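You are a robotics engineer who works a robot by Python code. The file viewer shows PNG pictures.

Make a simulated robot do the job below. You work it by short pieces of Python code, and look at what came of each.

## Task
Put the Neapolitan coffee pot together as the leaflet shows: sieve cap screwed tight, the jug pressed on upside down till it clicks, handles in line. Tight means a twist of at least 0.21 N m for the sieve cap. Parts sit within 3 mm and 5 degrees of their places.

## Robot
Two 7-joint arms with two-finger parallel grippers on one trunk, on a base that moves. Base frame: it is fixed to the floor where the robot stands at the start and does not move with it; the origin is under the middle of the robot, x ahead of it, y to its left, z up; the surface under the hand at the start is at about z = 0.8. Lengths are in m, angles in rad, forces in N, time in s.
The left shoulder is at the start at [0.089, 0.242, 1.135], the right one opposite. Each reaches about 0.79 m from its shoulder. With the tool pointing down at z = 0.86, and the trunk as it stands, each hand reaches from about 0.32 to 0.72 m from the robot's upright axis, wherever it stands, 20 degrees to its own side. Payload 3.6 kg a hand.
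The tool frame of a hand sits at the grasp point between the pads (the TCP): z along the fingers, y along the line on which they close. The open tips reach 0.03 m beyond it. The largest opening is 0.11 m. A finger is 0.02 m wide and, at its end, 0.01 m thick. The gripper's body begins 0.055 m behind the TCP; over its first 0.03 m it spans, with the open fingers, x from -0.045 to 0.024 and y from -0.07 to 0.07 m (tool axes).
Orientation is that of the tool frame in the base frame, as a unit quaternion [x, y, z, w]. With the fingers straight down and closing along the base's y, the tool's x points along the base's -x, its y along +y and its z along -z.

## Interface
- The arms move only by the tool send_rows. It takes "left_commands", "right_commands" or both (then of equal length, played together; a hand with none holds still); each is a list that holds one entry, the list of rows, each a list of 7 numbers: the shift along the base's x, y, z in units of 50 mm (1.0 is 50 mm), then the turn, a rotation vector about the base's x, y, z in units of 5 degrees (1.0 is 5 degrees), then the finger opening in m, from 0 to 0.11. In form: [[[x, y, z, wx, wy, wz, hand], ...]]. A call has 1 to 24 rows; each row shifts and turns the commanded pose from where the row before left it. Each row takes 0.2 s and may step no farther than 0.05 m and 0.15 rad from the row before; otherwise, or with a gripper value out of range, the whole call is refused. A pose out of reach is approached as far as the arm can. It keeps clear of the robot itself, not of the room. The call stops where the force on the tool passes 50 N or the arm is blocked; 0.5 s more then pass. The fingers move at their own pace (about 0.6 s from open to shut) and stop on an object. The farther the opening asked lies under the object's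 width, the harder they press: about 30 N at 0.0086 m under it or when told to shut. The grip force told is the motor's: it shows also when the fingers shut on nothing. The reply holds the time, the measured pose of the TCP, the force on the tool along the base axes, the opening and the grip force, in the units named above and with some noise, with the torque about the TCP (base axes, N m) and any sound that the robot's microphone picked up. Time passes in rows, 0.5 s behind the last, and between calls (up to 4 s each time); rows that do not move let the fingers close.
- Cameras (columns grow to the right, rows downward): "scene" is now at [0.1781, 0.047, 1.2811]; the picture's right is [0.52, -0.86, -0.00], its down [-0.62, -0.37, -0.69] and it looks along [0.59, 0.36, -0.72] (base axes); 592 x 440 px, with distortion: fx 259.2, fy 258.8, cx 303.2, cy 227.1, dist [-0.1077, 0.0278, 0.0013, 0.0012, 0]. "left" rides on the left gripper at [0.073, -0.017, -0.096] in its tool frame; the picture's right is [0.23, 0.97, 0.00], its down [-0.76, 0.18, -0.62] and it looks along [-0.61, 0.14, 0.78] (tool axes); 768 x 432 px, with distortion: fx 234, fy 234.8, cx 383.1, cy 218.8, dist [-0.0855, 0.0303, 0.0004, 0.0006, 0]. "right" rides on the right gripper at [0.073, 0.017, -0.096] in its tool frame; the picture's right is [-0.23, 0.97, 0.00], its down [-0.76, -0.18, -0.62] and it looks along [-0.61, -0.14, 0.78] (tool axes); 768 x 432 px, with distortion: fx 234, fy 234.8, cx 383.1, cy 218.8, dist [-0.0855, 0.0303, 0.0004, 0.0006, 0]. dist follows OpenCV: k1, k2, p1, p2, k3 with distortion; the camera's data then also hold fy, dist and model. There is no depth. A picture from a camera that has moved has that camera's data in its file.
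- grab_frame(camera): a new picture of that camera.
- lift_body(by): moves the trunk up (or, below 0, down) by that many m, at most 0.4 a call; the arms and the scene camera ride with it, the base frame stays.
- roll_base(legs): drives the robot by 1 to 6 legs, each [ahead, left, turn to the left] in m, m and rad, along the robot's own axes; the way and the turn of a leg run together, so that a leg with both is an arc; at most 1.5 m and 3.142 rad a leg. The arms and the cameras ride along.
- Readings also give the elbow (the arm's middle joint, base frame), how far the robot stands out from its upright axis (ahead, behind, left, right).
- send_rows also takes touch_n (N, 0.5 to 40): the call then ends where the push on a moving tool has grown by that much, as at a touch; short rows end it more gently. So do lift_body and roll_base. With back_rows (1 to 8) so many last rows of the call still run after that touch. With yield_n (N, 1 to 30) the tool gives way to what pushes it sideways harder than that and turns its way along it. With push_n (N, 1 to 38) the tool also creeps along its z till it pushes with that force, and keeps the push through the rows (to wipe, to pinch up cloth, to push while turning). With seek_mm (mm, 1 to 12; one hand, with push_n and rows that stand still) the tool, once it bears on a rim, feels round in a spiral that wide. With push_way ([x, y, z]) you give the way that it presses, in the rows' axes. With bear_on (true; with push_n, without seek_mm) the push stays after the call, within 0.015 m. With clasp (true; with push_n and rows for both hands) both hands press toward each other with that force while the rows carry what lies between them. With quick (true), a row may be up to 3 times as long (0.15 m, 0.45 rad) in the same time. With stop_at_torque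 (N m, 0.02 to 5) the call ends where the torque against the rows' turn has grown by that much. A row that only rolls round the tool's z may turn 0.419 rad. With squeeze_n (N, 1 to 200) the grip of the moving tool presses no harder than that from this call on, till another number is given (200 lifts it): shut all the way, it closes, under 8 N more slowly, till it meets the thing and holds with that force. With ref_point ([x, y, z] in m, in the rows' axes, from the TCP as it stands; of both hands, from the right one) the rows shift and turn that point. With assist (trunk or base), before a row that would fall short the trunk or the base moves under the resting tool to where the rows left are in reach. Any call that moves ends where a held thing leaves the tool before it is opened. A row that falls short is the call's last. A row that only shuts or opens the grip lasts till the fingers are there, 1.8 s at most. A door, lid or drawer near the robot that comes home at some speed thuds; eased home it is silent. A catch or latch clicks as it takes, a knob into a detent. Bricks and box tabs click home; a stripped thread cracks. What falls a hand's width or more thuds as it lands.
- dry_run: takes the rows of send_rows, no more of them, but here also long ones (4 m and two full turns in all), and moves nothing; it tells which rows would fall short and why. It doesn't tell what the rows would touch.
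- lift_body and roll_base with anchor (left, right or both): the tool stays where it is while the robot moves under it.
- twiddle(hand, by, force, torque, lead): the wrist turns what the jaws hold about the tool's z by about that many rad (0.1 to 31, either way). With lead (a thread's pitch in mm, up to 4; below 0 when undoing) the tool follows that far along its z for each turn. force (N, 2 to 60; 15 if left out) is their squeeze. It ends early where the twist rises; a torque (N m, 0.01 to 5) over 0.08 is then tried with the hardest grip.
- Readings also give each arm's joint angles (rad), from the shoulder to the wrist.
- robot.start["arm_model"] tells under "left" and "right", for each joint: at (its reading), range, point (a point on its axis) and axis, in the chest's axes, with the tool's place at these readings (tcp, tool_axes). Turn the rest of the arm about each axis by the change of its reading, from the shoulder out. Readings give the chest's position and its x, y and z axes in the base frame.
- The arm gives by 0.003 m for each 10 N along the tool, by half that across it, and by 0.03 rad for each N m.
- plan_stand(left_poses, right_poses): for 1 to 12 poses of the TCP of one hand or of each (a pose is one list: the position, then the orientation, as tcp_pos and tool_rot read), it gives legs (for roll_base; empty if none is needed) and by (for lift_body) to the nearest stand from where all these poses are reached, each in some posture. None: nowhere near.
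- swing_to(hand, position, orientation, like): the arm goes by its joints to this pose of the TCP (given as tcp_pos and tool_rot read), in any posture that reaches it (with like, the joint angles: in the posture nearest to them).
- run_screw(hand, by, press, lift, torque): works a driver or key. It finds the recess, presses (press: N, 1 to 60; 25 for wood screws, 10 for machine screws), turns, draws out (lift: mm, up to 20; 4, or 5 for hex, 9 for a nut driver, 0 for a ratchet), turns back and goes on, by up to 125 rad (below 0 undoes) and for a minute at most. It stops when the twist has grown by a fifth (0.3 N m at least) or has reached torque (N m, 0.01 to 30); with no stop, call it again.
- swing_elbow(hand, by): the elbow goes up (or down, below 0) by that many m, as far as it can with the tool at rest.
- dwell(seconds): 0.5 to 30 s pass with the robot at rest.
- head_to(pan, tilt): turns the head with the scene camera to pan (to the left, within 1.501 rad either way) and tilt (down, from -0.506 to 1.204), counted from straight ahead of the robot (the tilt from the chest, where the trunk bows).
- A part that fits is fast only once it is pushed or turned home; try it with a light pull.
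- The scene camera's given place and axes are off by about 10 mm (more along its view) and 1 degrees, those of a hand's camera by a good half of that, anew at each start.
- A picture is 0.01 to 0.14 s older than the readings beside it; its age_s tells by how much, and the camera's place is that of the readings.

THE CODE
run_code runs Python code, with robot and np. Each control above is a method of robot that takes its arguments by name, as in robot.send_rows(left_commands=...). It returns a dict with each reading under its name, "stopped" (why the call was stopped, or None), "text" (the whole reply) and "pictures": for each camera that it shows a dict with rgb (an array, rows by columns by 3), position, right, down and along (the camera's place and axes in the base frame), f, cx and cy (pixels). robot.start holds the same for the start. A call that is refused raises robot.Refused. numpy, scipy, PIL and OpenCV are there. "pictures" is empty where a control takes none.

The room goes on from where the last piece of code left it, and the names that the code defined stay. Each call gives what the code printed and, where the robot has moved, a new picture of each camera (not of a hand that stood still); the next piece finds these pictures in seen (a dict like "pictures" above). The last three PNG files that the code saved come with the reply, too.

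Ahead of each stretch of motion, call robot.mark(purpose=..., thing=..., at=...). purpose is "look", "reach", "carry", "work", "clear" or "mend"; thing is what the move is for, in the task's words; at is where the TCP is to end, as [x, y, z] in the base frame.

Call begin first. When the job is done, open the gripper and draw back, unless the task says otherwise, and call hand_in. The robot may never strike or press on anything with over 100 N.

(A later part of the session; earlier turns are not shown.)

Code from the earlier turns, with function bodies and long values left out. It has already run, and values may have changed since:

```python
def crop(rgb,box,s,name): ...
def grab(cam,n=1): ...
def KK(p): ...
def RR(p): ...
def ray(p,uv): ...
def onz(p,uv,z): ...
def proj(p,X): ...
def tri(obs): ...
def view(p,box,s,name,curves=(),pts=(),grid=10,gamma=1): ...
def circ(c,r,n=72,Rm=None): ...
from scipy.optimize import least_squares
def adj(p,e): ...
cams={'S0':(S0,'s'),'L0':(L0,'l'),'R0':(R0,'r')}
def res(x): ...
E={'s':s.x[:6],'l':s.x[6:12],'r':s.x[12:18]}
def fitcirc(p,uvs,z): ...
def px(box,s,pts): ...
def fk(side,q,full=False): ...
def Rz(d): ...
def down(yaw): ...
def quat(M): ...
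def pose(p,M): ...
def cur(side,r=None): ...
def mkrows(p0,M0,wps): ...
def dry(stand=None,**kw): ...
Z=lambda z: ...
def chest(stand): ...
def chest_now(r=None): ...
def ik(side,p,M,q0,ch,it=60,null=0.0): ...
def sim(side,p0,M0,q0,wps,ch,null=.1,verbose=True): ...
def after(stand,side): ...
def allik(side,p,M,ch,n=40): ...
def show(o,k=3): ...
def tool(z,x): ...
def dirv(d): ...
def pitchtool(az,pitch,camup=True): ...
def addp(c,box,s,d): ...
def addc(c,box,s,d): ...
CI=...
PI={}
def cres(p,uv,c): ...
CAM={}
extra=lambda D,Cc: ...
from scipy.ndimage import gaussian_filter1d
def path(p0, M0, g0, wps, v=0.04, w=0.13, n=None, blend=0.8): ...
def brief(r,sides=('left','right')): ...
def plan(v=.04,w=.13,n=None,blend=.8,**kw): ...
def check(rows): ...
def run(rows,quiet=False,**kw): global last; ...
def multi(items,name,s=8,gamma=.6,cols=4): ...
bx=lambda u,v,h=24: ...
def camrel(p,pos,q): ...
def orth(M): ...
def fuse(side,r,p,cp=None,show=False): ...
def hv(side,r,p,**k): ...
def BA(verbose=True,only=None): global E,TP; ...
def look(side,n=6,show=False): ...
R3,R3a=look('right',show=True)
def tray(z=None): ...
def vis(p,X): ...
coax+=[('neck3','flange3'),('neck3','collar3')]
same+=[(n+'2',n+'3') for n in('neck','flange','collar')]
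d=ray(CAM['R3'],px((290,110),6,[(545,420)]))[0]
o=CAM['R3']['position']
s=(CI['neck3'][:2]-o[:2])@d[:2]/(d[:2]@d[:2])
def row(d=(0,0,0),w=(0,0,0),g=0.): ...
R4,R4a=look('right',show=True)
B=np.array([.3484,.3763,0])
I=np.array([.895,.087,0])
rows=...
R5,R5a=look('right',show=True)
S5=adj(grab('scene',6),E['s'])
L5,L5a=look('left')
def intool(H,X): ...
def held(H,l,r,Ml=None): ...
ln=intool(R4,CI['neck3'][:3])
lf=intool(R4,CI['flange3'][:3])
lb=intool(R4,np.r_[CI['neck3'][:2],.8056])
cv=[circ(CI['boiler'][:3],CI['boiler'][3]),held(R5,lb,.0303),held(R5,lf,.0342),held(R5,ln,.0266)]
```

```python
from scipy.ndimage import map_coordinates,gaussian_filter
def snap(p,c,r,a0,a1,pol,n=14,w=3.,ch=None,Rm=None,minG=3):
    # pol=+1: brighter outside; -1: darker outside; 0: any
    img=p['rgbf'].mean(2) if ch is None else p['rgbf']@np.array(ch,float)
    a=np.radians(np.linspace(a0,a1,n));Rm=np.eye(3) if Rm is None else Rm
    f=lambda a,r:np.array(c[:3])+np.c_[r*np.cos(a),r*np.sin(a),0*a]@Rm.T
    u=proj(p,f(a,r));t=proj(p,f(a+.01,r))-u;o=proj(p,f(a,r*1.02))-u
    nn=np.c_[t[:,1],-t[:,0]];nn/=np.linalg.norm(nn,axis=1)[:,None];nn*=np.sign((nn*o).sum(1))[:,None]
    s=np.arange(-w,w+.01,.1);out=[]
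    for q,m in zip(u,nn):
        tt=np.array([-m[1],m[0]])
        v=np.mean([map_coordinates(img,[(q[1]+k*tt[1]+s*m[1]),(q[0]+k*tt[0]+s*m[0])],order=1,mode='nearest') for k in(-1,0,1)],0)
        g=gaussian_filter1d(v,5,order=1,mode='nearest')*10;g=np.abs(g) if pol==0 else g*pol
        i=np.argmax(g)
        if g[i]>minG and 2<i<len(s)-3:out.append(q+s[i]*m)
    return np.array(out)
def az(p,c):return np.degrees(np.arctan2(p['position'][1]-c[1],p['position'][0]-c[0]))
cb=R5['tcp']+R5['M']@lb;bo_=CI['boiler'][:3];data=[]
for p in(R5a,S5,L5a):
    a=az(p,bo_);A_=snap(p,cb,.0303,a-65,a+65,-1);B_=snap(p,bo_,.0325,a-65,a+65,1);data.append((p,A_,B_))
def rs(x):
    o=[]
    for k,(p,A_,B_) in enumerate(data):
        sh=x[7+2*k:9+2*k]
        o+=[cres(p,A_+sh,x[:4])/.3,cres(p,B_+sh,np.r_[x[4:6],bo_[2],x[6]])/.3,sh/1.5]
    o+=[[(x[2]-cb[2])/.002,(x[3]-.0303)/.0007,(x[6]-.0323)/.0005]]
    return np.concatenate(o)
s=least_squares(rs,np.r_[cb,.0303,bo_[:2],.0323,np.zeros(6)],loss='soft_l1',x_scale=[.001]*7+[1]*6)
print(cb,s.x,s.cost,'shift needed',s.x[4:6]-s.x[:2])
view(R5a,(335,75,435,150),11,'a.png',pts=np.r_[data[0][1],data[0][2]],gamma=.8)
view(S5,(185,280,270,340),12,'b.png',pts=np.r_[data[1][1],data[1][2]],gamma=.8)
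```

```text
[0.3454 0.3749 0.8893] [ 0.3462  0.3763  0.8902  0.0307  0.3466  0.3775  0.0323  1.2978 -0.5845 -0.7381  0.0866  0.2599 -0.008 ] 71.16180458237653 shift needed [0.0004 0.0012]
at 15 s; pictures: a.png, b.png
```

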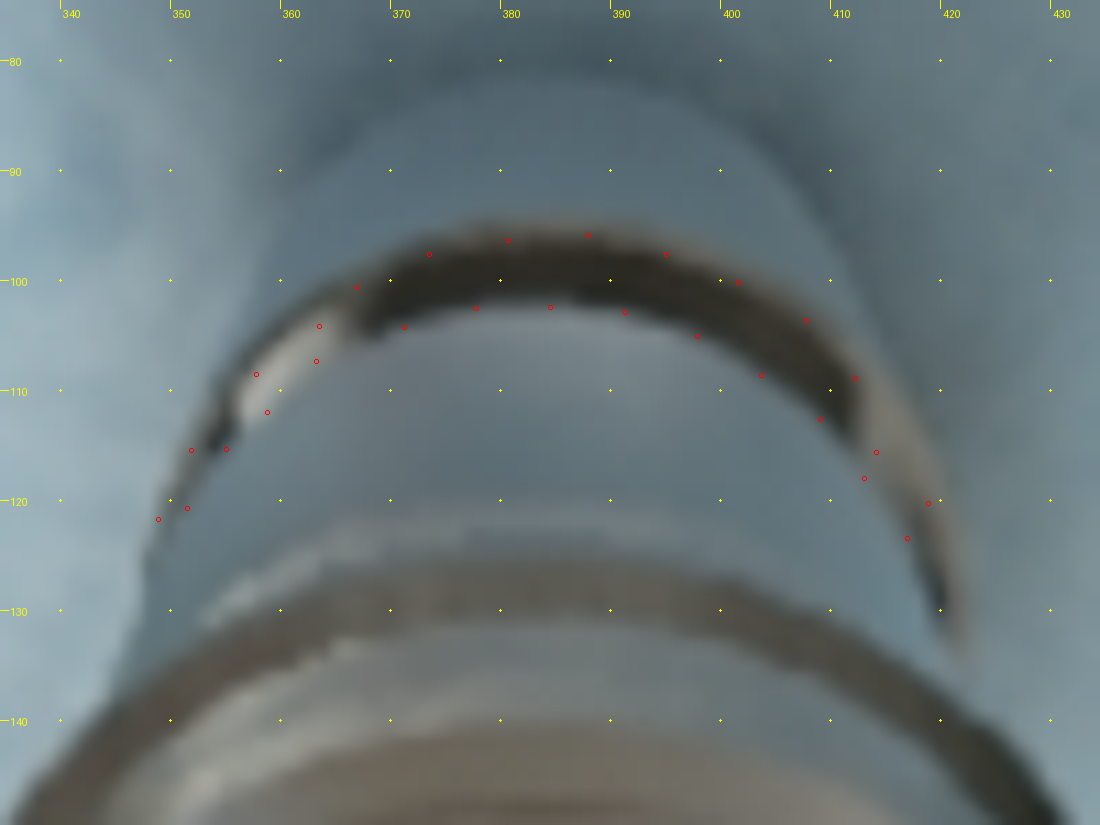

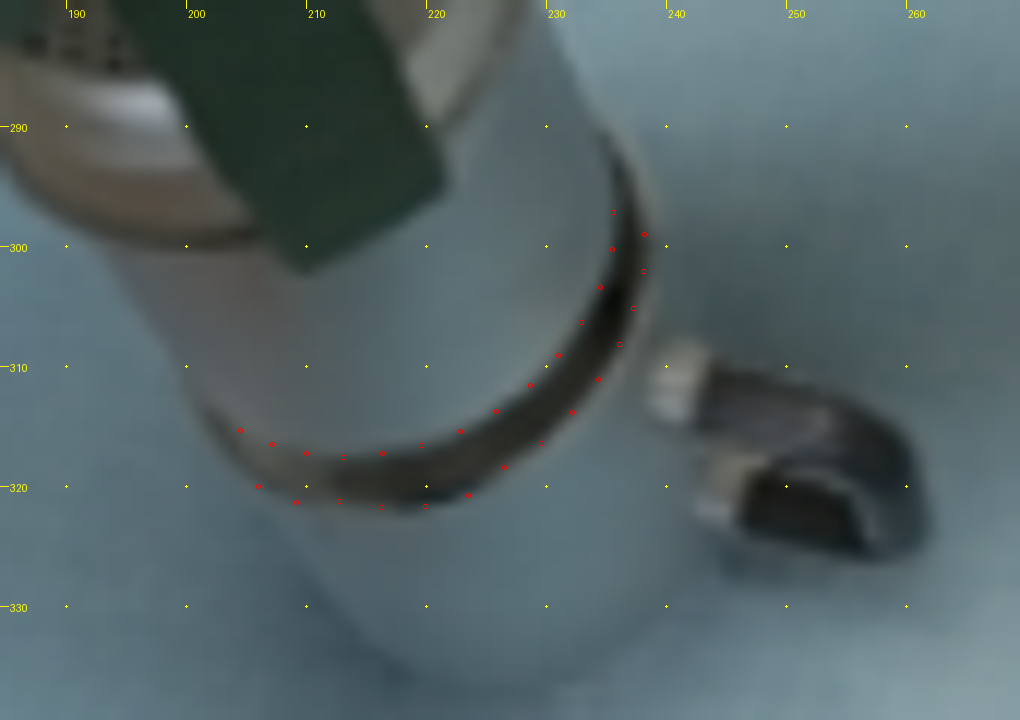

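```python
robot.mark(purpose='carry',thing='insert (filter tube) into the boiler',at=[.347,.376,.908])
rws=[row((.0006,.001,-.005),g=.045)]+[row((0,0,-.005),g=.045)]*17
run({'right':rws},touch_n=5)
R6,R6a=look('right',show=True);S6=adj(grab('scene',6),E['s']);L6,L6a=look('left')
cv=[circ(CI['boiler'][:3],CI['boiler'][3]),held(R6,lf,.0335)]
view(S6,(170,250,290,350),9,'b.png',gamma=.8)
view(L6a,(40,20,220,140),6,'c.png',curves=cv,gamma=.8)
```

```text
t 19.0 stopped: stopped in row 18 (right hand): the force on the tool changed by as much as was asked; the commanded pose now lies on the row's line, as far along as the tool got
right [0.3477 0.3785 0.9112] z [-0.006  0.001 -1.   ] yaw -14.9 F [0.2, 0.0, 0.5] T [-0.05, 0.03, -0.05] open 0.0602 29.5 q [1.897, -0.182, -1.796, 1.576, -1.901, 1.571, -0.873]
   right joints allow a turn about the tool's z of : [4.363, -2.094]
   stopped in row 18 (right hand) : the force on the tool changed by as much as was asked; the commanded pose now lies on the row's line, as far along as the tool got
tcp [0.3477 0.3785 0.9112] [0.3491 0.3789 0.9099] [0.3475 0.3791 0.9114] z [-0.006   0.0008 -1.    ] [-0.0072  0.0009 -1.    ] [-0.0054  0.0014 -1.    ]
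at 19 s; pictures: scene, right, b.png, c.png
```

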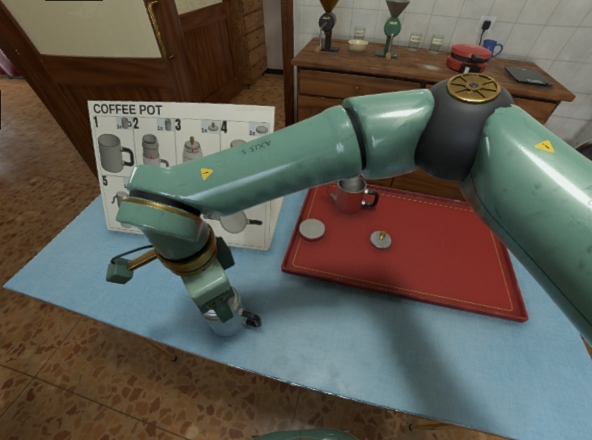

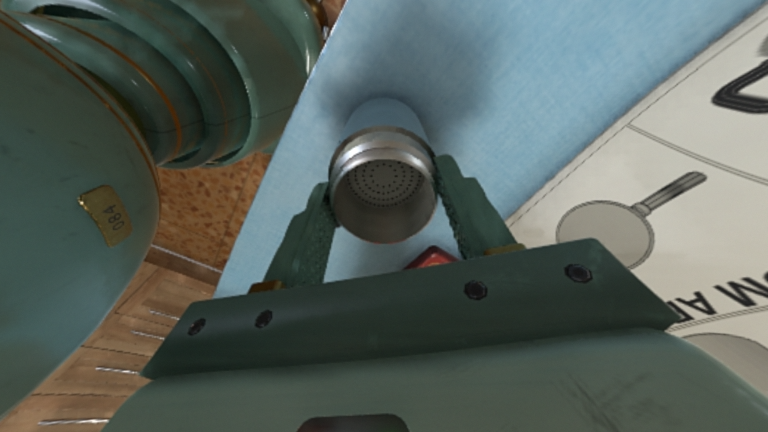

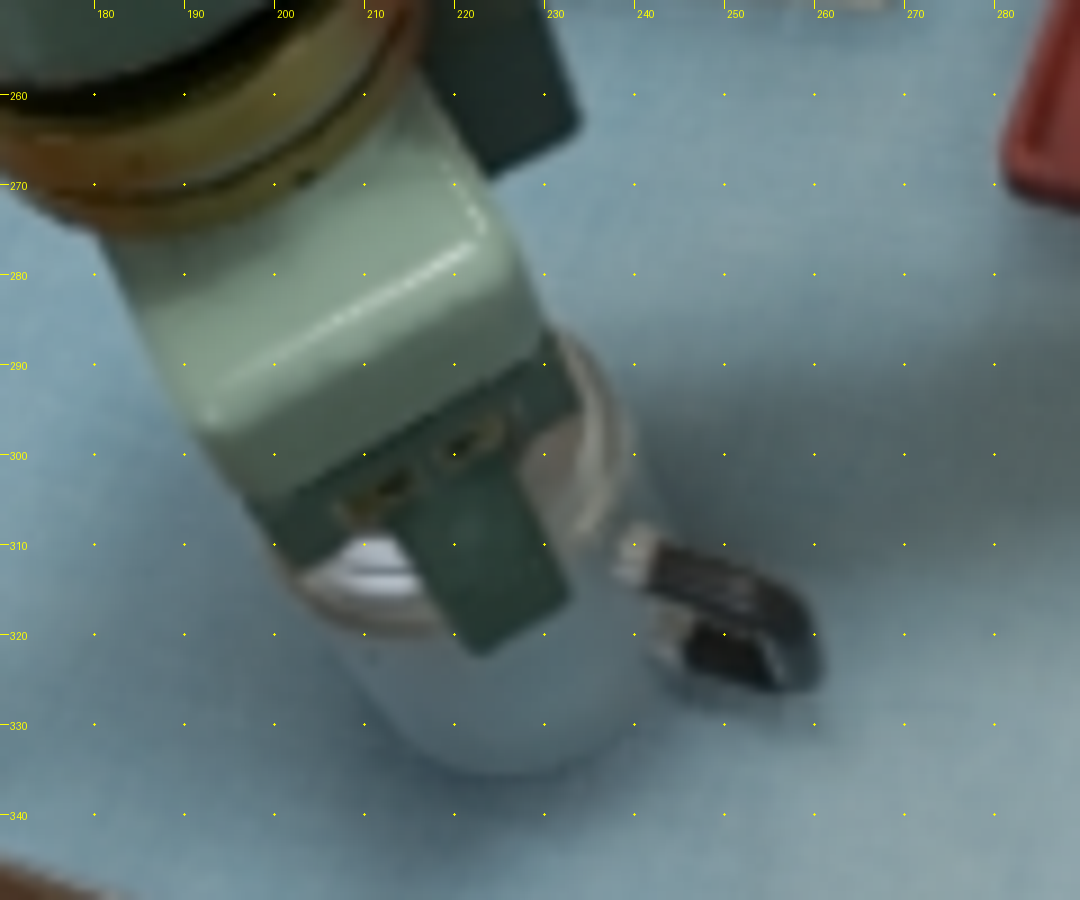

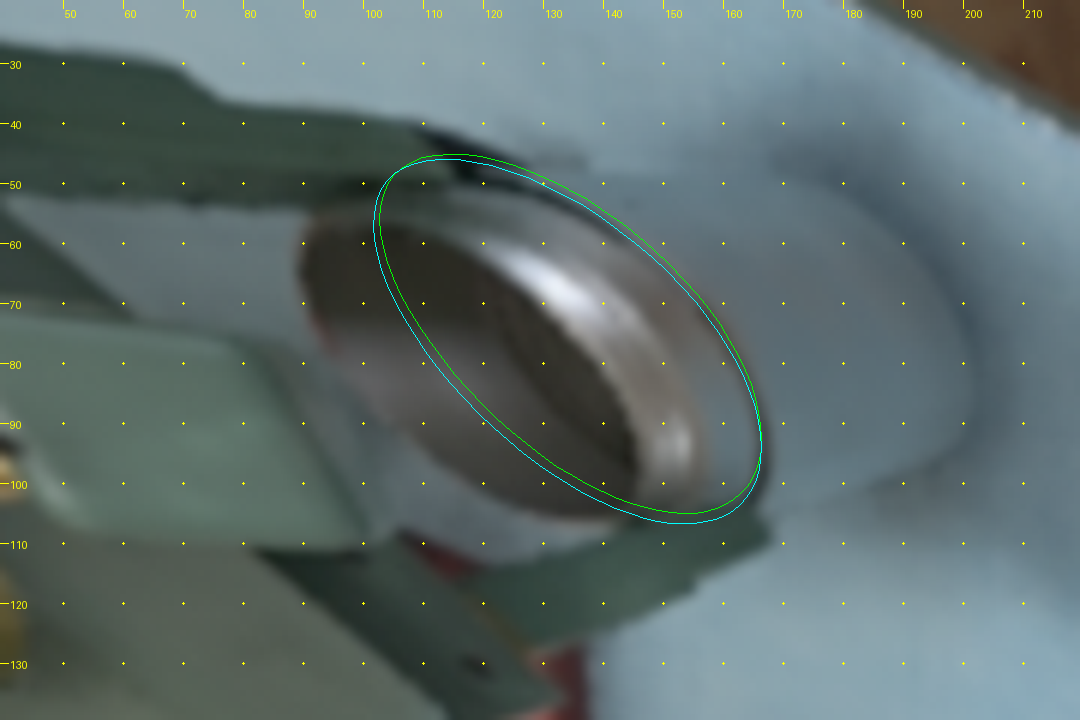

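```python
robot.mark(purpose='work',thing='insert, pressed home in the boiler',at=[.348,.378,.908])
run({'right':[row(g=.045)]*6},push_n=20)
R7,R7a=look('right',show=True);S7=adj(grab('scene',6),E['s']);L7,L7a=look('left')
cv=[circ(CI['boiler'][:3],CI['boiler'][3]),held(R7,lf,.0335)]
multi([(R6,(315,85,455,250)),(R7,(315,85,455,250))],'a.png',s=5,gamma=.7,cols=2)
multi([(L6,(85,30,215,120)),(L7,(85,30,215,120))],'b.png',s=6,gamma=.7,cols=2)
```

```text
t 20.4 stopped: None
right [0.348  0.3777 0.9095] z [-0.006  0.003 -1.   ] yaw -14.6 F [1.3, -1.6, 17.7] T [-0.05, 0.0, 0.19] open 0.0601 30.1 q [1.895, -0.185, -1.798, 1.571, -1.901, 1.569, -0.88]
   left_mean force : [-0.17, -0.29, 0.02]
   right_mean force : [1.11, -1.49, 15.21]
   right joints allow a turn about the tool's z of : [4.363, -2.094]
tcp [0.348  0.3777 0.9095] [0.3481 0.3794 0.9083] [0.3473 0.3801 0.9106] z [-0.0057  0.0027 -1.    ] [-0.006   0.0019 -1.    ] [-0.0052  0.0025 -1.    ]
at 20 s; pictures: scene, a.png, b.png
```

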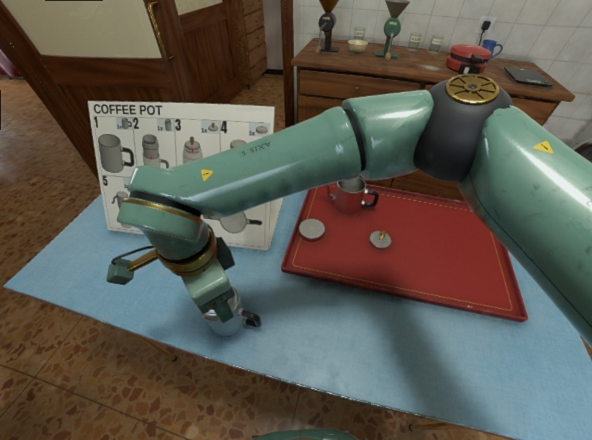

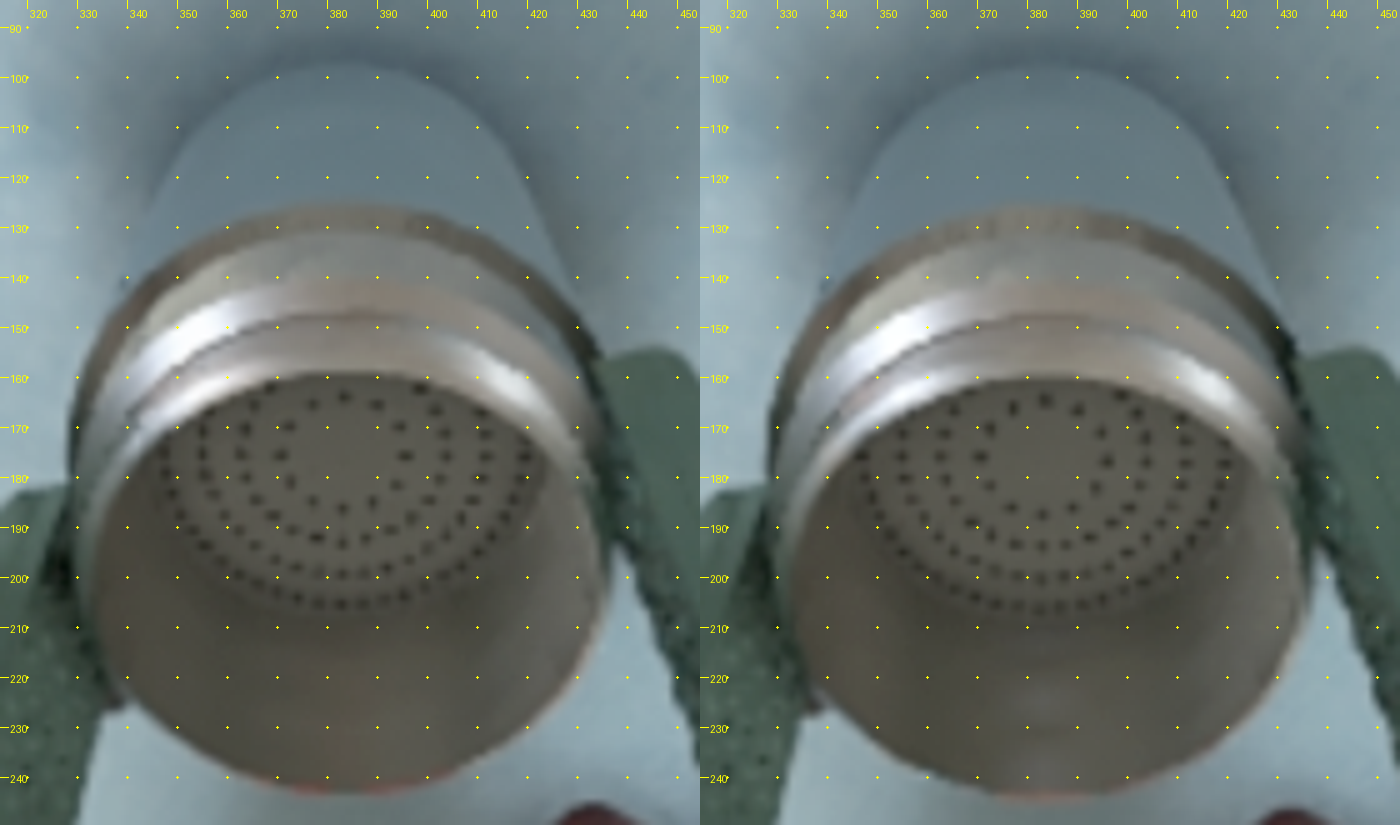

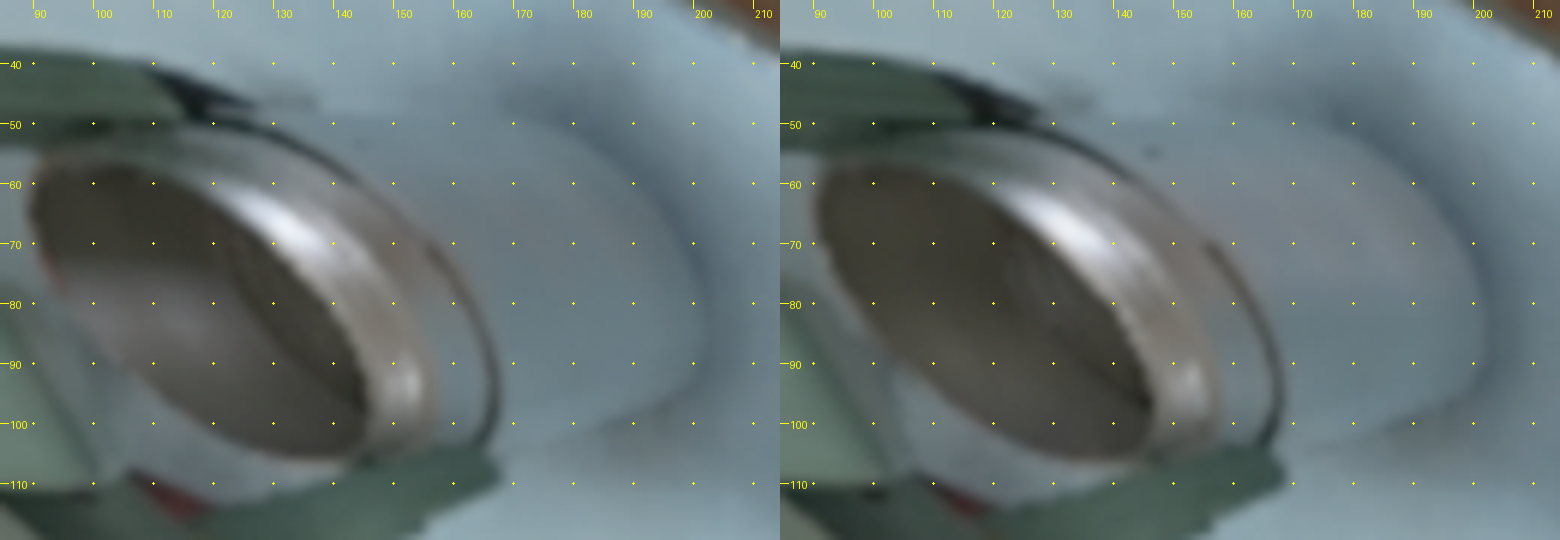

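```python
robot.mark(purpose='work',thing='insert, light pull to try the fit',at=[.348,.378,.914])
run({'right':[row((0,0,.004),g=.045)]*2+[row(g=.045)]*3})
R8,R8a=look('right',show=True);L8,L8a=look('left')
multi([(R7,(315,85,455,250)),(R8,(315,85,455,250))],'a.png',s=5,gamma=.7,cols=2)
multi([(L7,(85,30,215,120)),(L8,(85,30,215,120))],'b.png',s=6,gamma=.7,cols=2)
```

```text
t 21.5 stopped: None
right [0.3471 0.3792 0.9096] z [-0.004  0.001 -1.   ] yaw -15.1 F [0.4, 0.5, 1.3] T [0.04, 0.02, 0.01] open 0.0601 30.0 q [1.897, -0.187, -1.798, 1.571, -1.901, 1.569, -0.871]
   left_mean force : [-0.1, -0.17, -0.04]
   right_mean force : [0.33, -0.08, 1.01]
   right joints allow a turn about the tool's z of : [4.363, -2.094]
tcp [0.3471 0.3792 0.9096] [0.3469 0.379  0.9106] [0.3466 0.3801 0.9107] z [-0.004   0.0005 -1.    ] [-0.0073  0.0014 -1.    ] [-0.0041  0.0025 -1.    ]
at 22 s; pictures: scene, a.png, b.png
```

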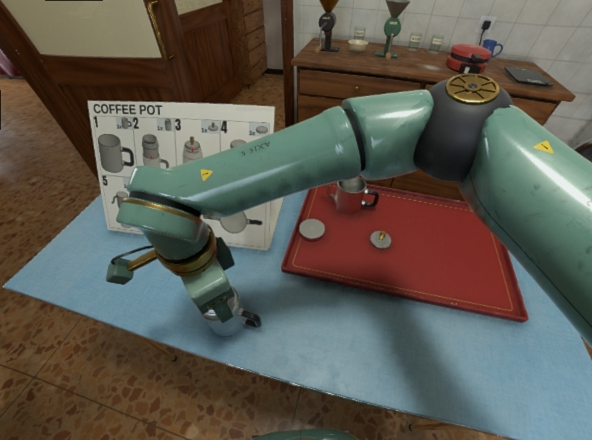

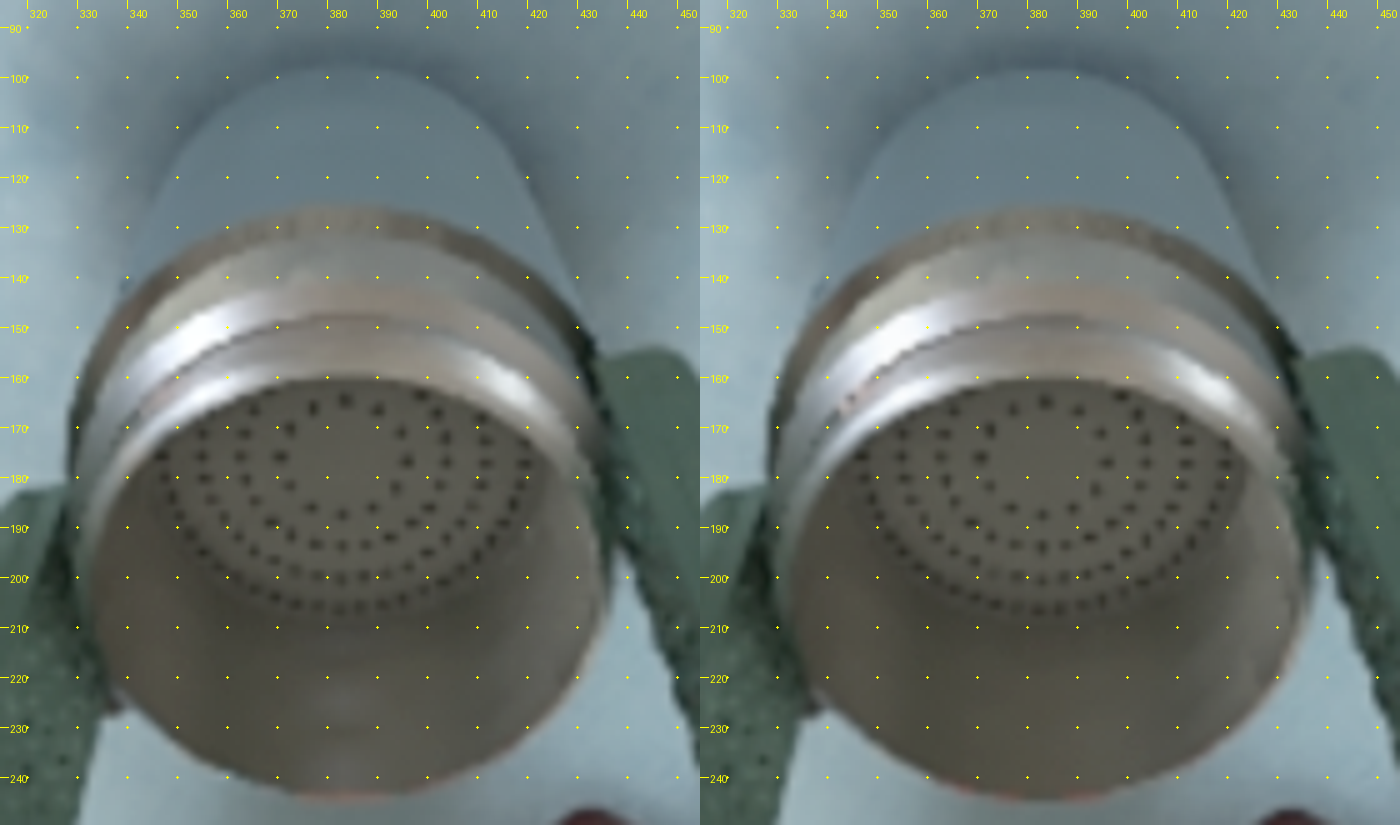

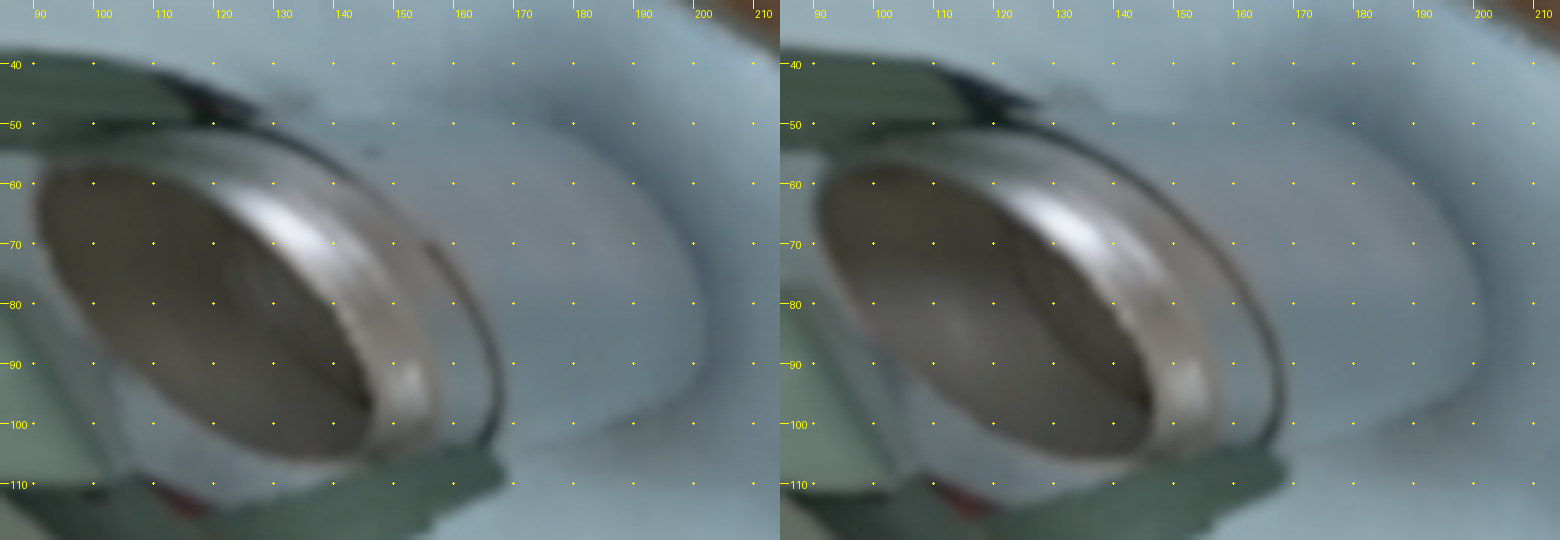

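```python
run({'right':[row((0,0,.0055),g=.045)]+[row(g=.045)]*3})
R9,R9a=look('right',show=True);L9,L9a=look('left')
multi([(R8,(315,85,455,250)),(R9,(315,85,455,250))],'a.png',s=5,gamma=.7,cols=2)
multi([(L8,(85,30,215,120)),(L9,(85,30,215,120))],'b.png',s=6,gamma=.7,cols=2)
```

```text
t 22.4 stopped: None
right [0.3457 0.3797 0.9152] z [-0.002 -0.002 -1.   ] yaw -14.9 F [0.3, -0.1, -0.5] T [0.0, -0.02, -0.02] open 0.0601 29.7 q [1.908, -0.187, -1.791, 1.573, -1.892, 1.578, -0.876]
   left_mean force : [-0.13, -0.24, 0.18]
   right_mean force : [0.31, 0.19, -0.75]
   right joints allow a turn about the tool's z of : [4.363, -2.094]
tcp [0.3457 0.3797 0.9152] [0.3479 0.3793 0.9147] [0.346  0.3794 0.9158] z [-0.0022 -0.0017 -1.    ] [-0.0066  0.0007 -1.    ] [-0.0037 -0.0004 -1.    ]
at 22 s; pictures: scene, right, a.png, b.png
```

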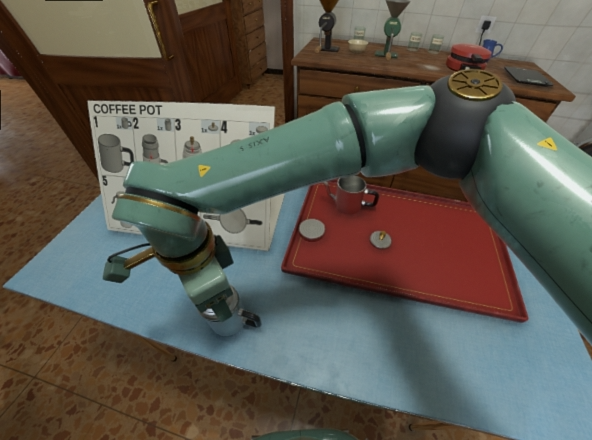

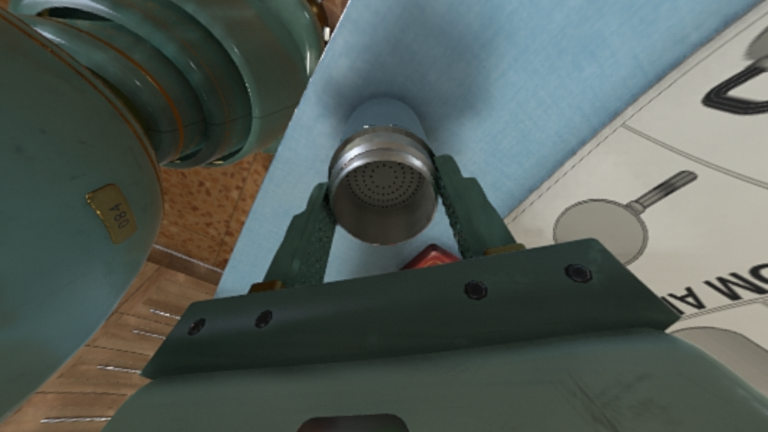

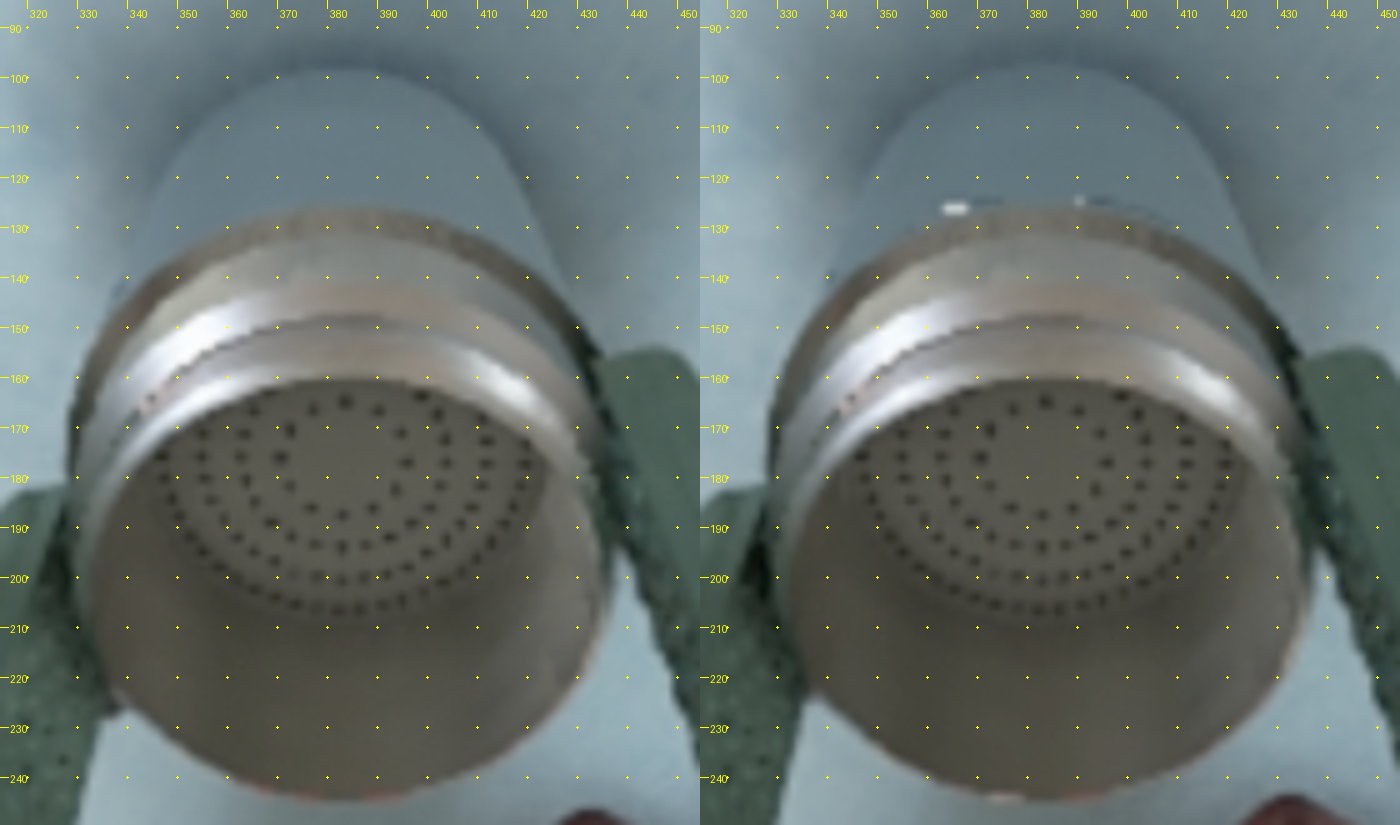

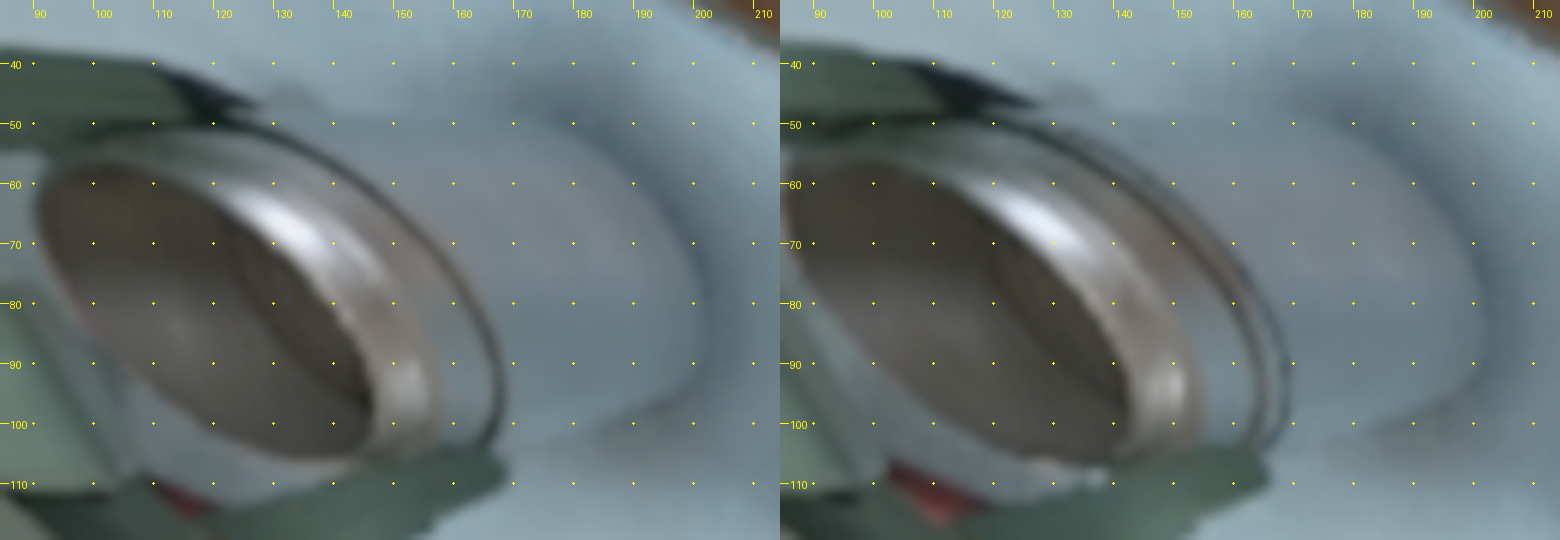

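```python
robot.mark(purpose='work',thing='insert, pressed home in the boiler',at=[.347,.379,.909])
run({'right':[row((0,0,-.005),g=.045)]+[row(g=.045)]*5+[row(w=(0,0,-.02),g=.045)]*4},push_n=30,squeeze_n=200)
R10,R10a=look('right',show=True);L10,L10a=look('left');S10=adj(grab('scene',6),E['s'])
multi([(R8,(315,85,455,250)),(R10,(315,85,455,250))],'a.png',s=5,gamma=.7,cols=2)
multi([(L8,(85,30,215,120)),(L10,(85,30,215,120))],'b.png',s=6,gamma=.7,cols=2)
multi([(S7,(190,280,270,345)),(S10,(190,280,270,345))],'c.png',s=9,gamma=.7,cols=2)
```

```text
t 24.8 stopped: None
right [0.3469 0.3786 0.9079] z [-0.003  0.005 -1.   ] yaw -19.2 F [2.9, -1.4, 31.6] T [-0.24, -0.04, 0.34] open 0.0602 30.3 q [1.89, -0.192, -1.799, 1.564, -1.908, 1.571, -0.801]
   right joints allow a turn about the tool's z of : [4.189, -2.269]
tcp [0.3469 0.3786 0.9079] [0.3466 0.3797 0.9075] [0.346  0.3815 0.9091] z [-0.0033  0.0046 -1.    ] [-0.0023  0.0037 -1.    ] [-0.0019  0.0041 -1.    ]
at 25 s; pictures: scene, right, a.png, b.png, c.png
```

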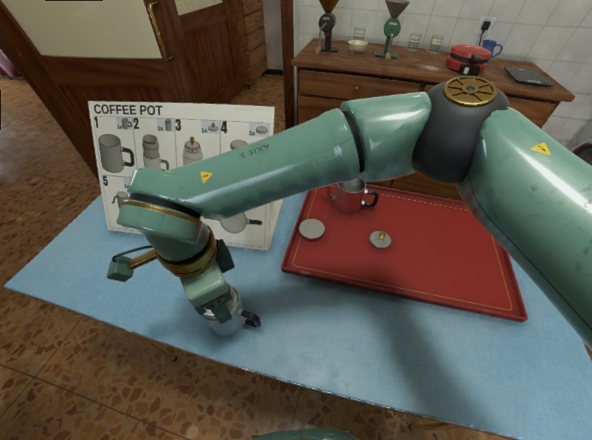

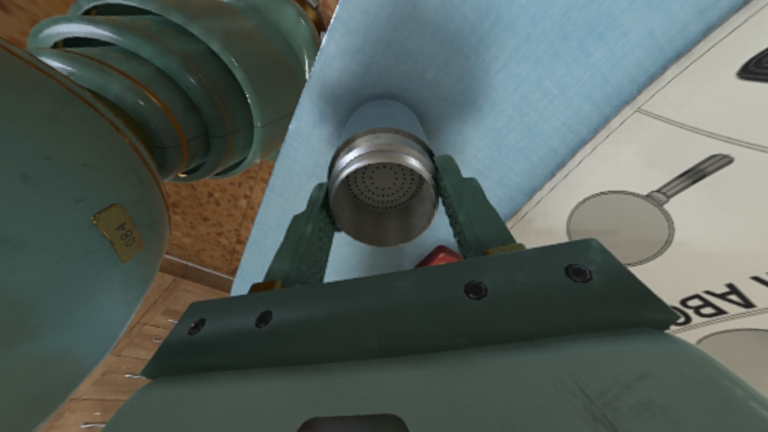

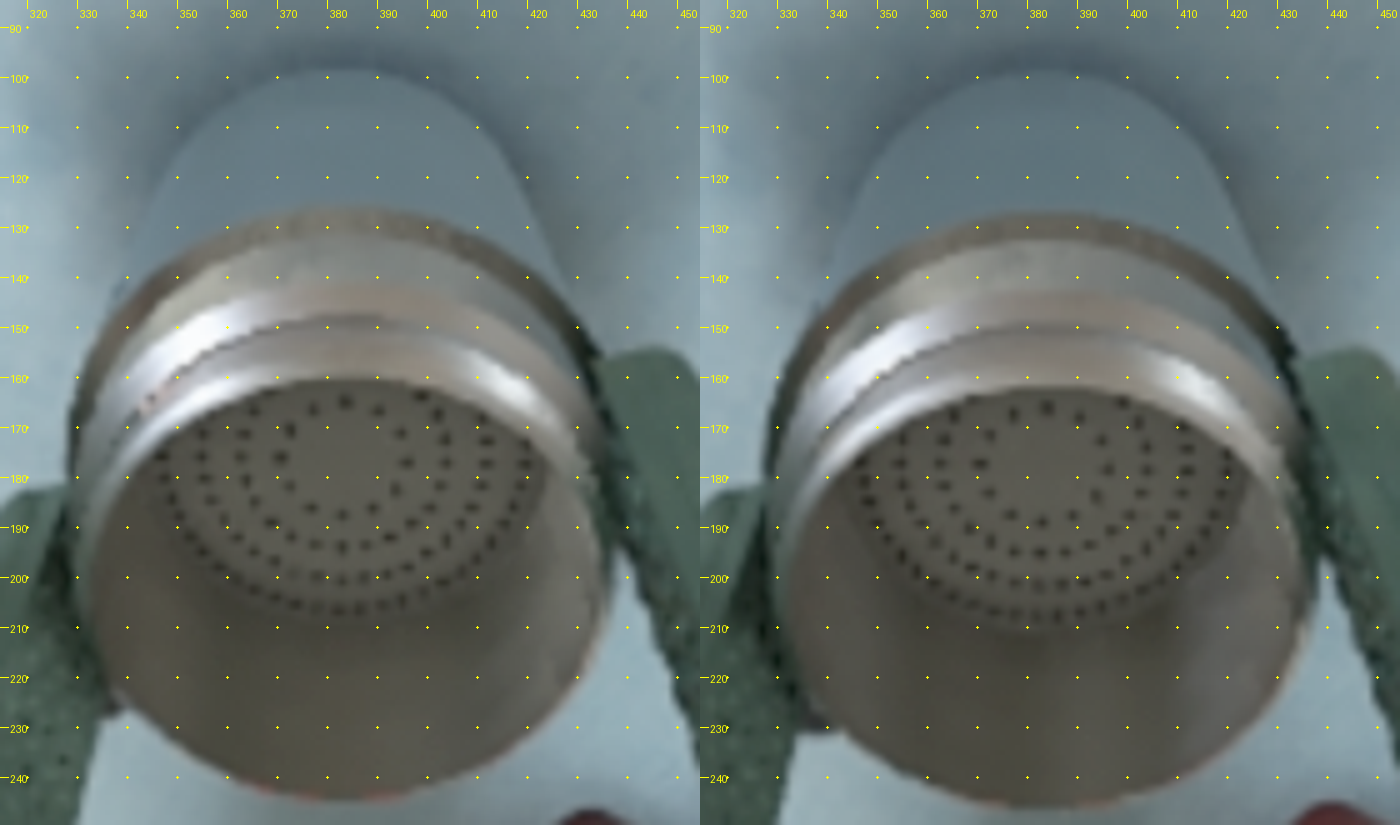

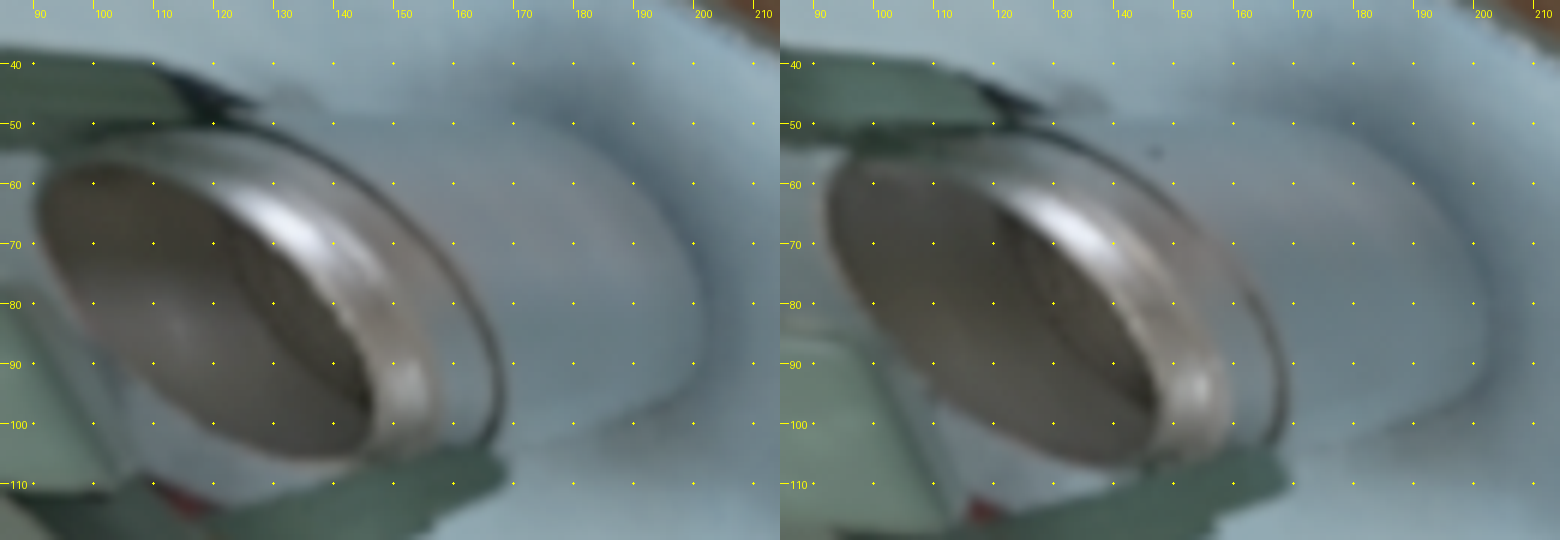

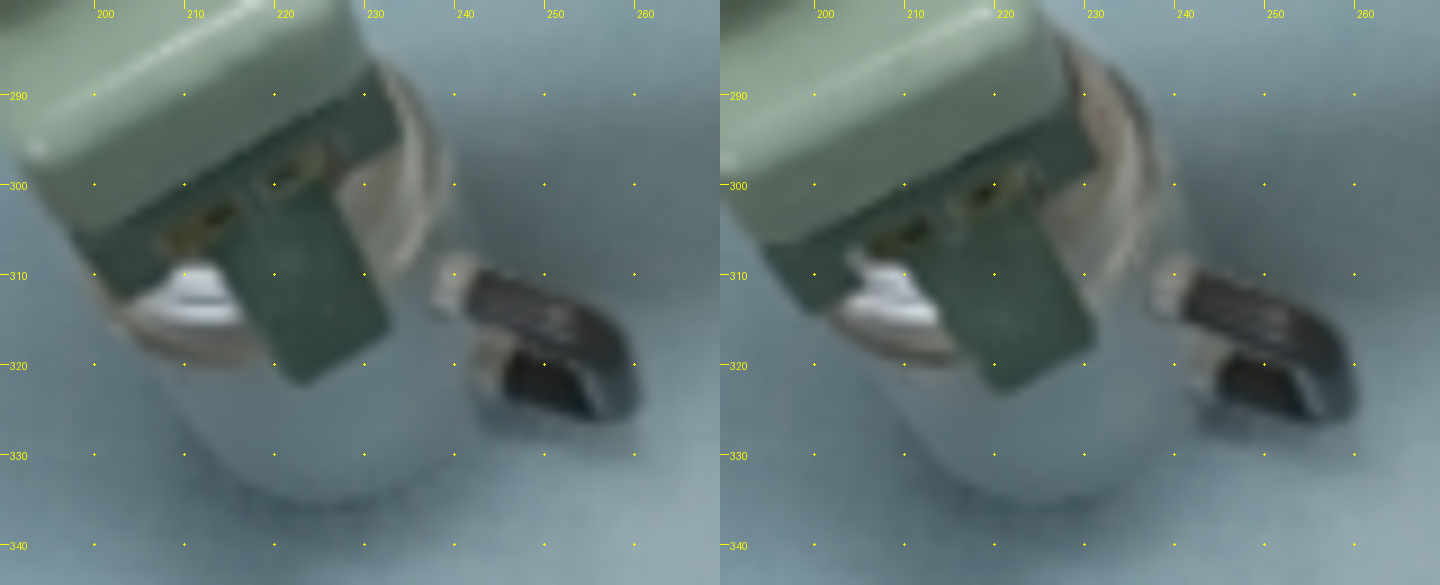

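```python
B=np.array([.3468,.3795,0]);PL=np.r_[CI['plate'][:2],0]
robot.mark(purpose='clear',thing='insert in the boiler',at=[.347,.379,.96])
run({'right':[row((0,0,.007),g=.045),row((0,0,.0065),g=.045),row(g=.08)]})
rows=plan(right=[(B+Z(.962),down(-19),.08),(B+np.array([.07,-.027,.97]),down(-19),.07),(PL+np.array([-.04,.016,.92]),down(-19),.03),(PL+Z(.885),down(-19),.03)],blend=.6)
if check(rows):
    robot.mark(purpose='reach',thing='filter plate with brass knob',at=[float(PL[0]),float(PL[1]),.85])
    run(rows)
R11,R11a=look('right',show=True);L11,L11a=look('left');S11=grab('scene',6);S11a=adj(S11,E['s'])
view(R11a,(320,90,450,210),8,'a.png',curves=[circ(CI['plate'][:3],CI['plate'][3]),circ(PI['knob'],.005)],gamma=.8)
cv=[circ(B+Z(.9035),.0266),circ(B+Z(.8775),.0335)]
view(S11a,(180,265,275,345),12,'b.png',curves=cv,gamma=.8)
view(L11a,(70,25,215,125),8,'c.png',curves=cv,gamma=.8)
```

```text
t 25.7 stopped: None
right [0.3472 0.3788 0.9103] z [-0.004  0.003 -1.   ] yaw -19.5 F [-0.3, 0.0, -0.5] T [-0.01, -0.02, -0.01] open 0.0798 0.0 q [1.894, -0.185, -1.798, 1.574, -1.904, 1.571, -0.791]
   right joints allow a turn about the tool's z of : [4.189, -2.269]
13 rows: every row is in reach
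t 29.0 stopped: None
right [0.6944 0.2448 0.8856] z [ 0.002 -0.002 -1.   ] yaw -19.3 F [-1.2, -0.6, 0.0] T [-0.02, -0.02, -0.01] open 0.0303 0.1 q [1.937, 0.651, -2.005, 1.634, -1.874, 1.468, -1.552]
   right joints allow a turn about the tool's z of : [5.061, -1.396]
tcp [0.6944 0.2448 0.8856] [0.6954 0.2449 0.8852] [0.6937 0.2455 0.8866] z [ 0.0016 -0.0023 -1.    ] [-0.0003 -0.0025 -1.    ] [ 0.0008 -0.0019 -1.    ]
at 29 s; pictures: scene, right, a.png, b.png, c.png
```

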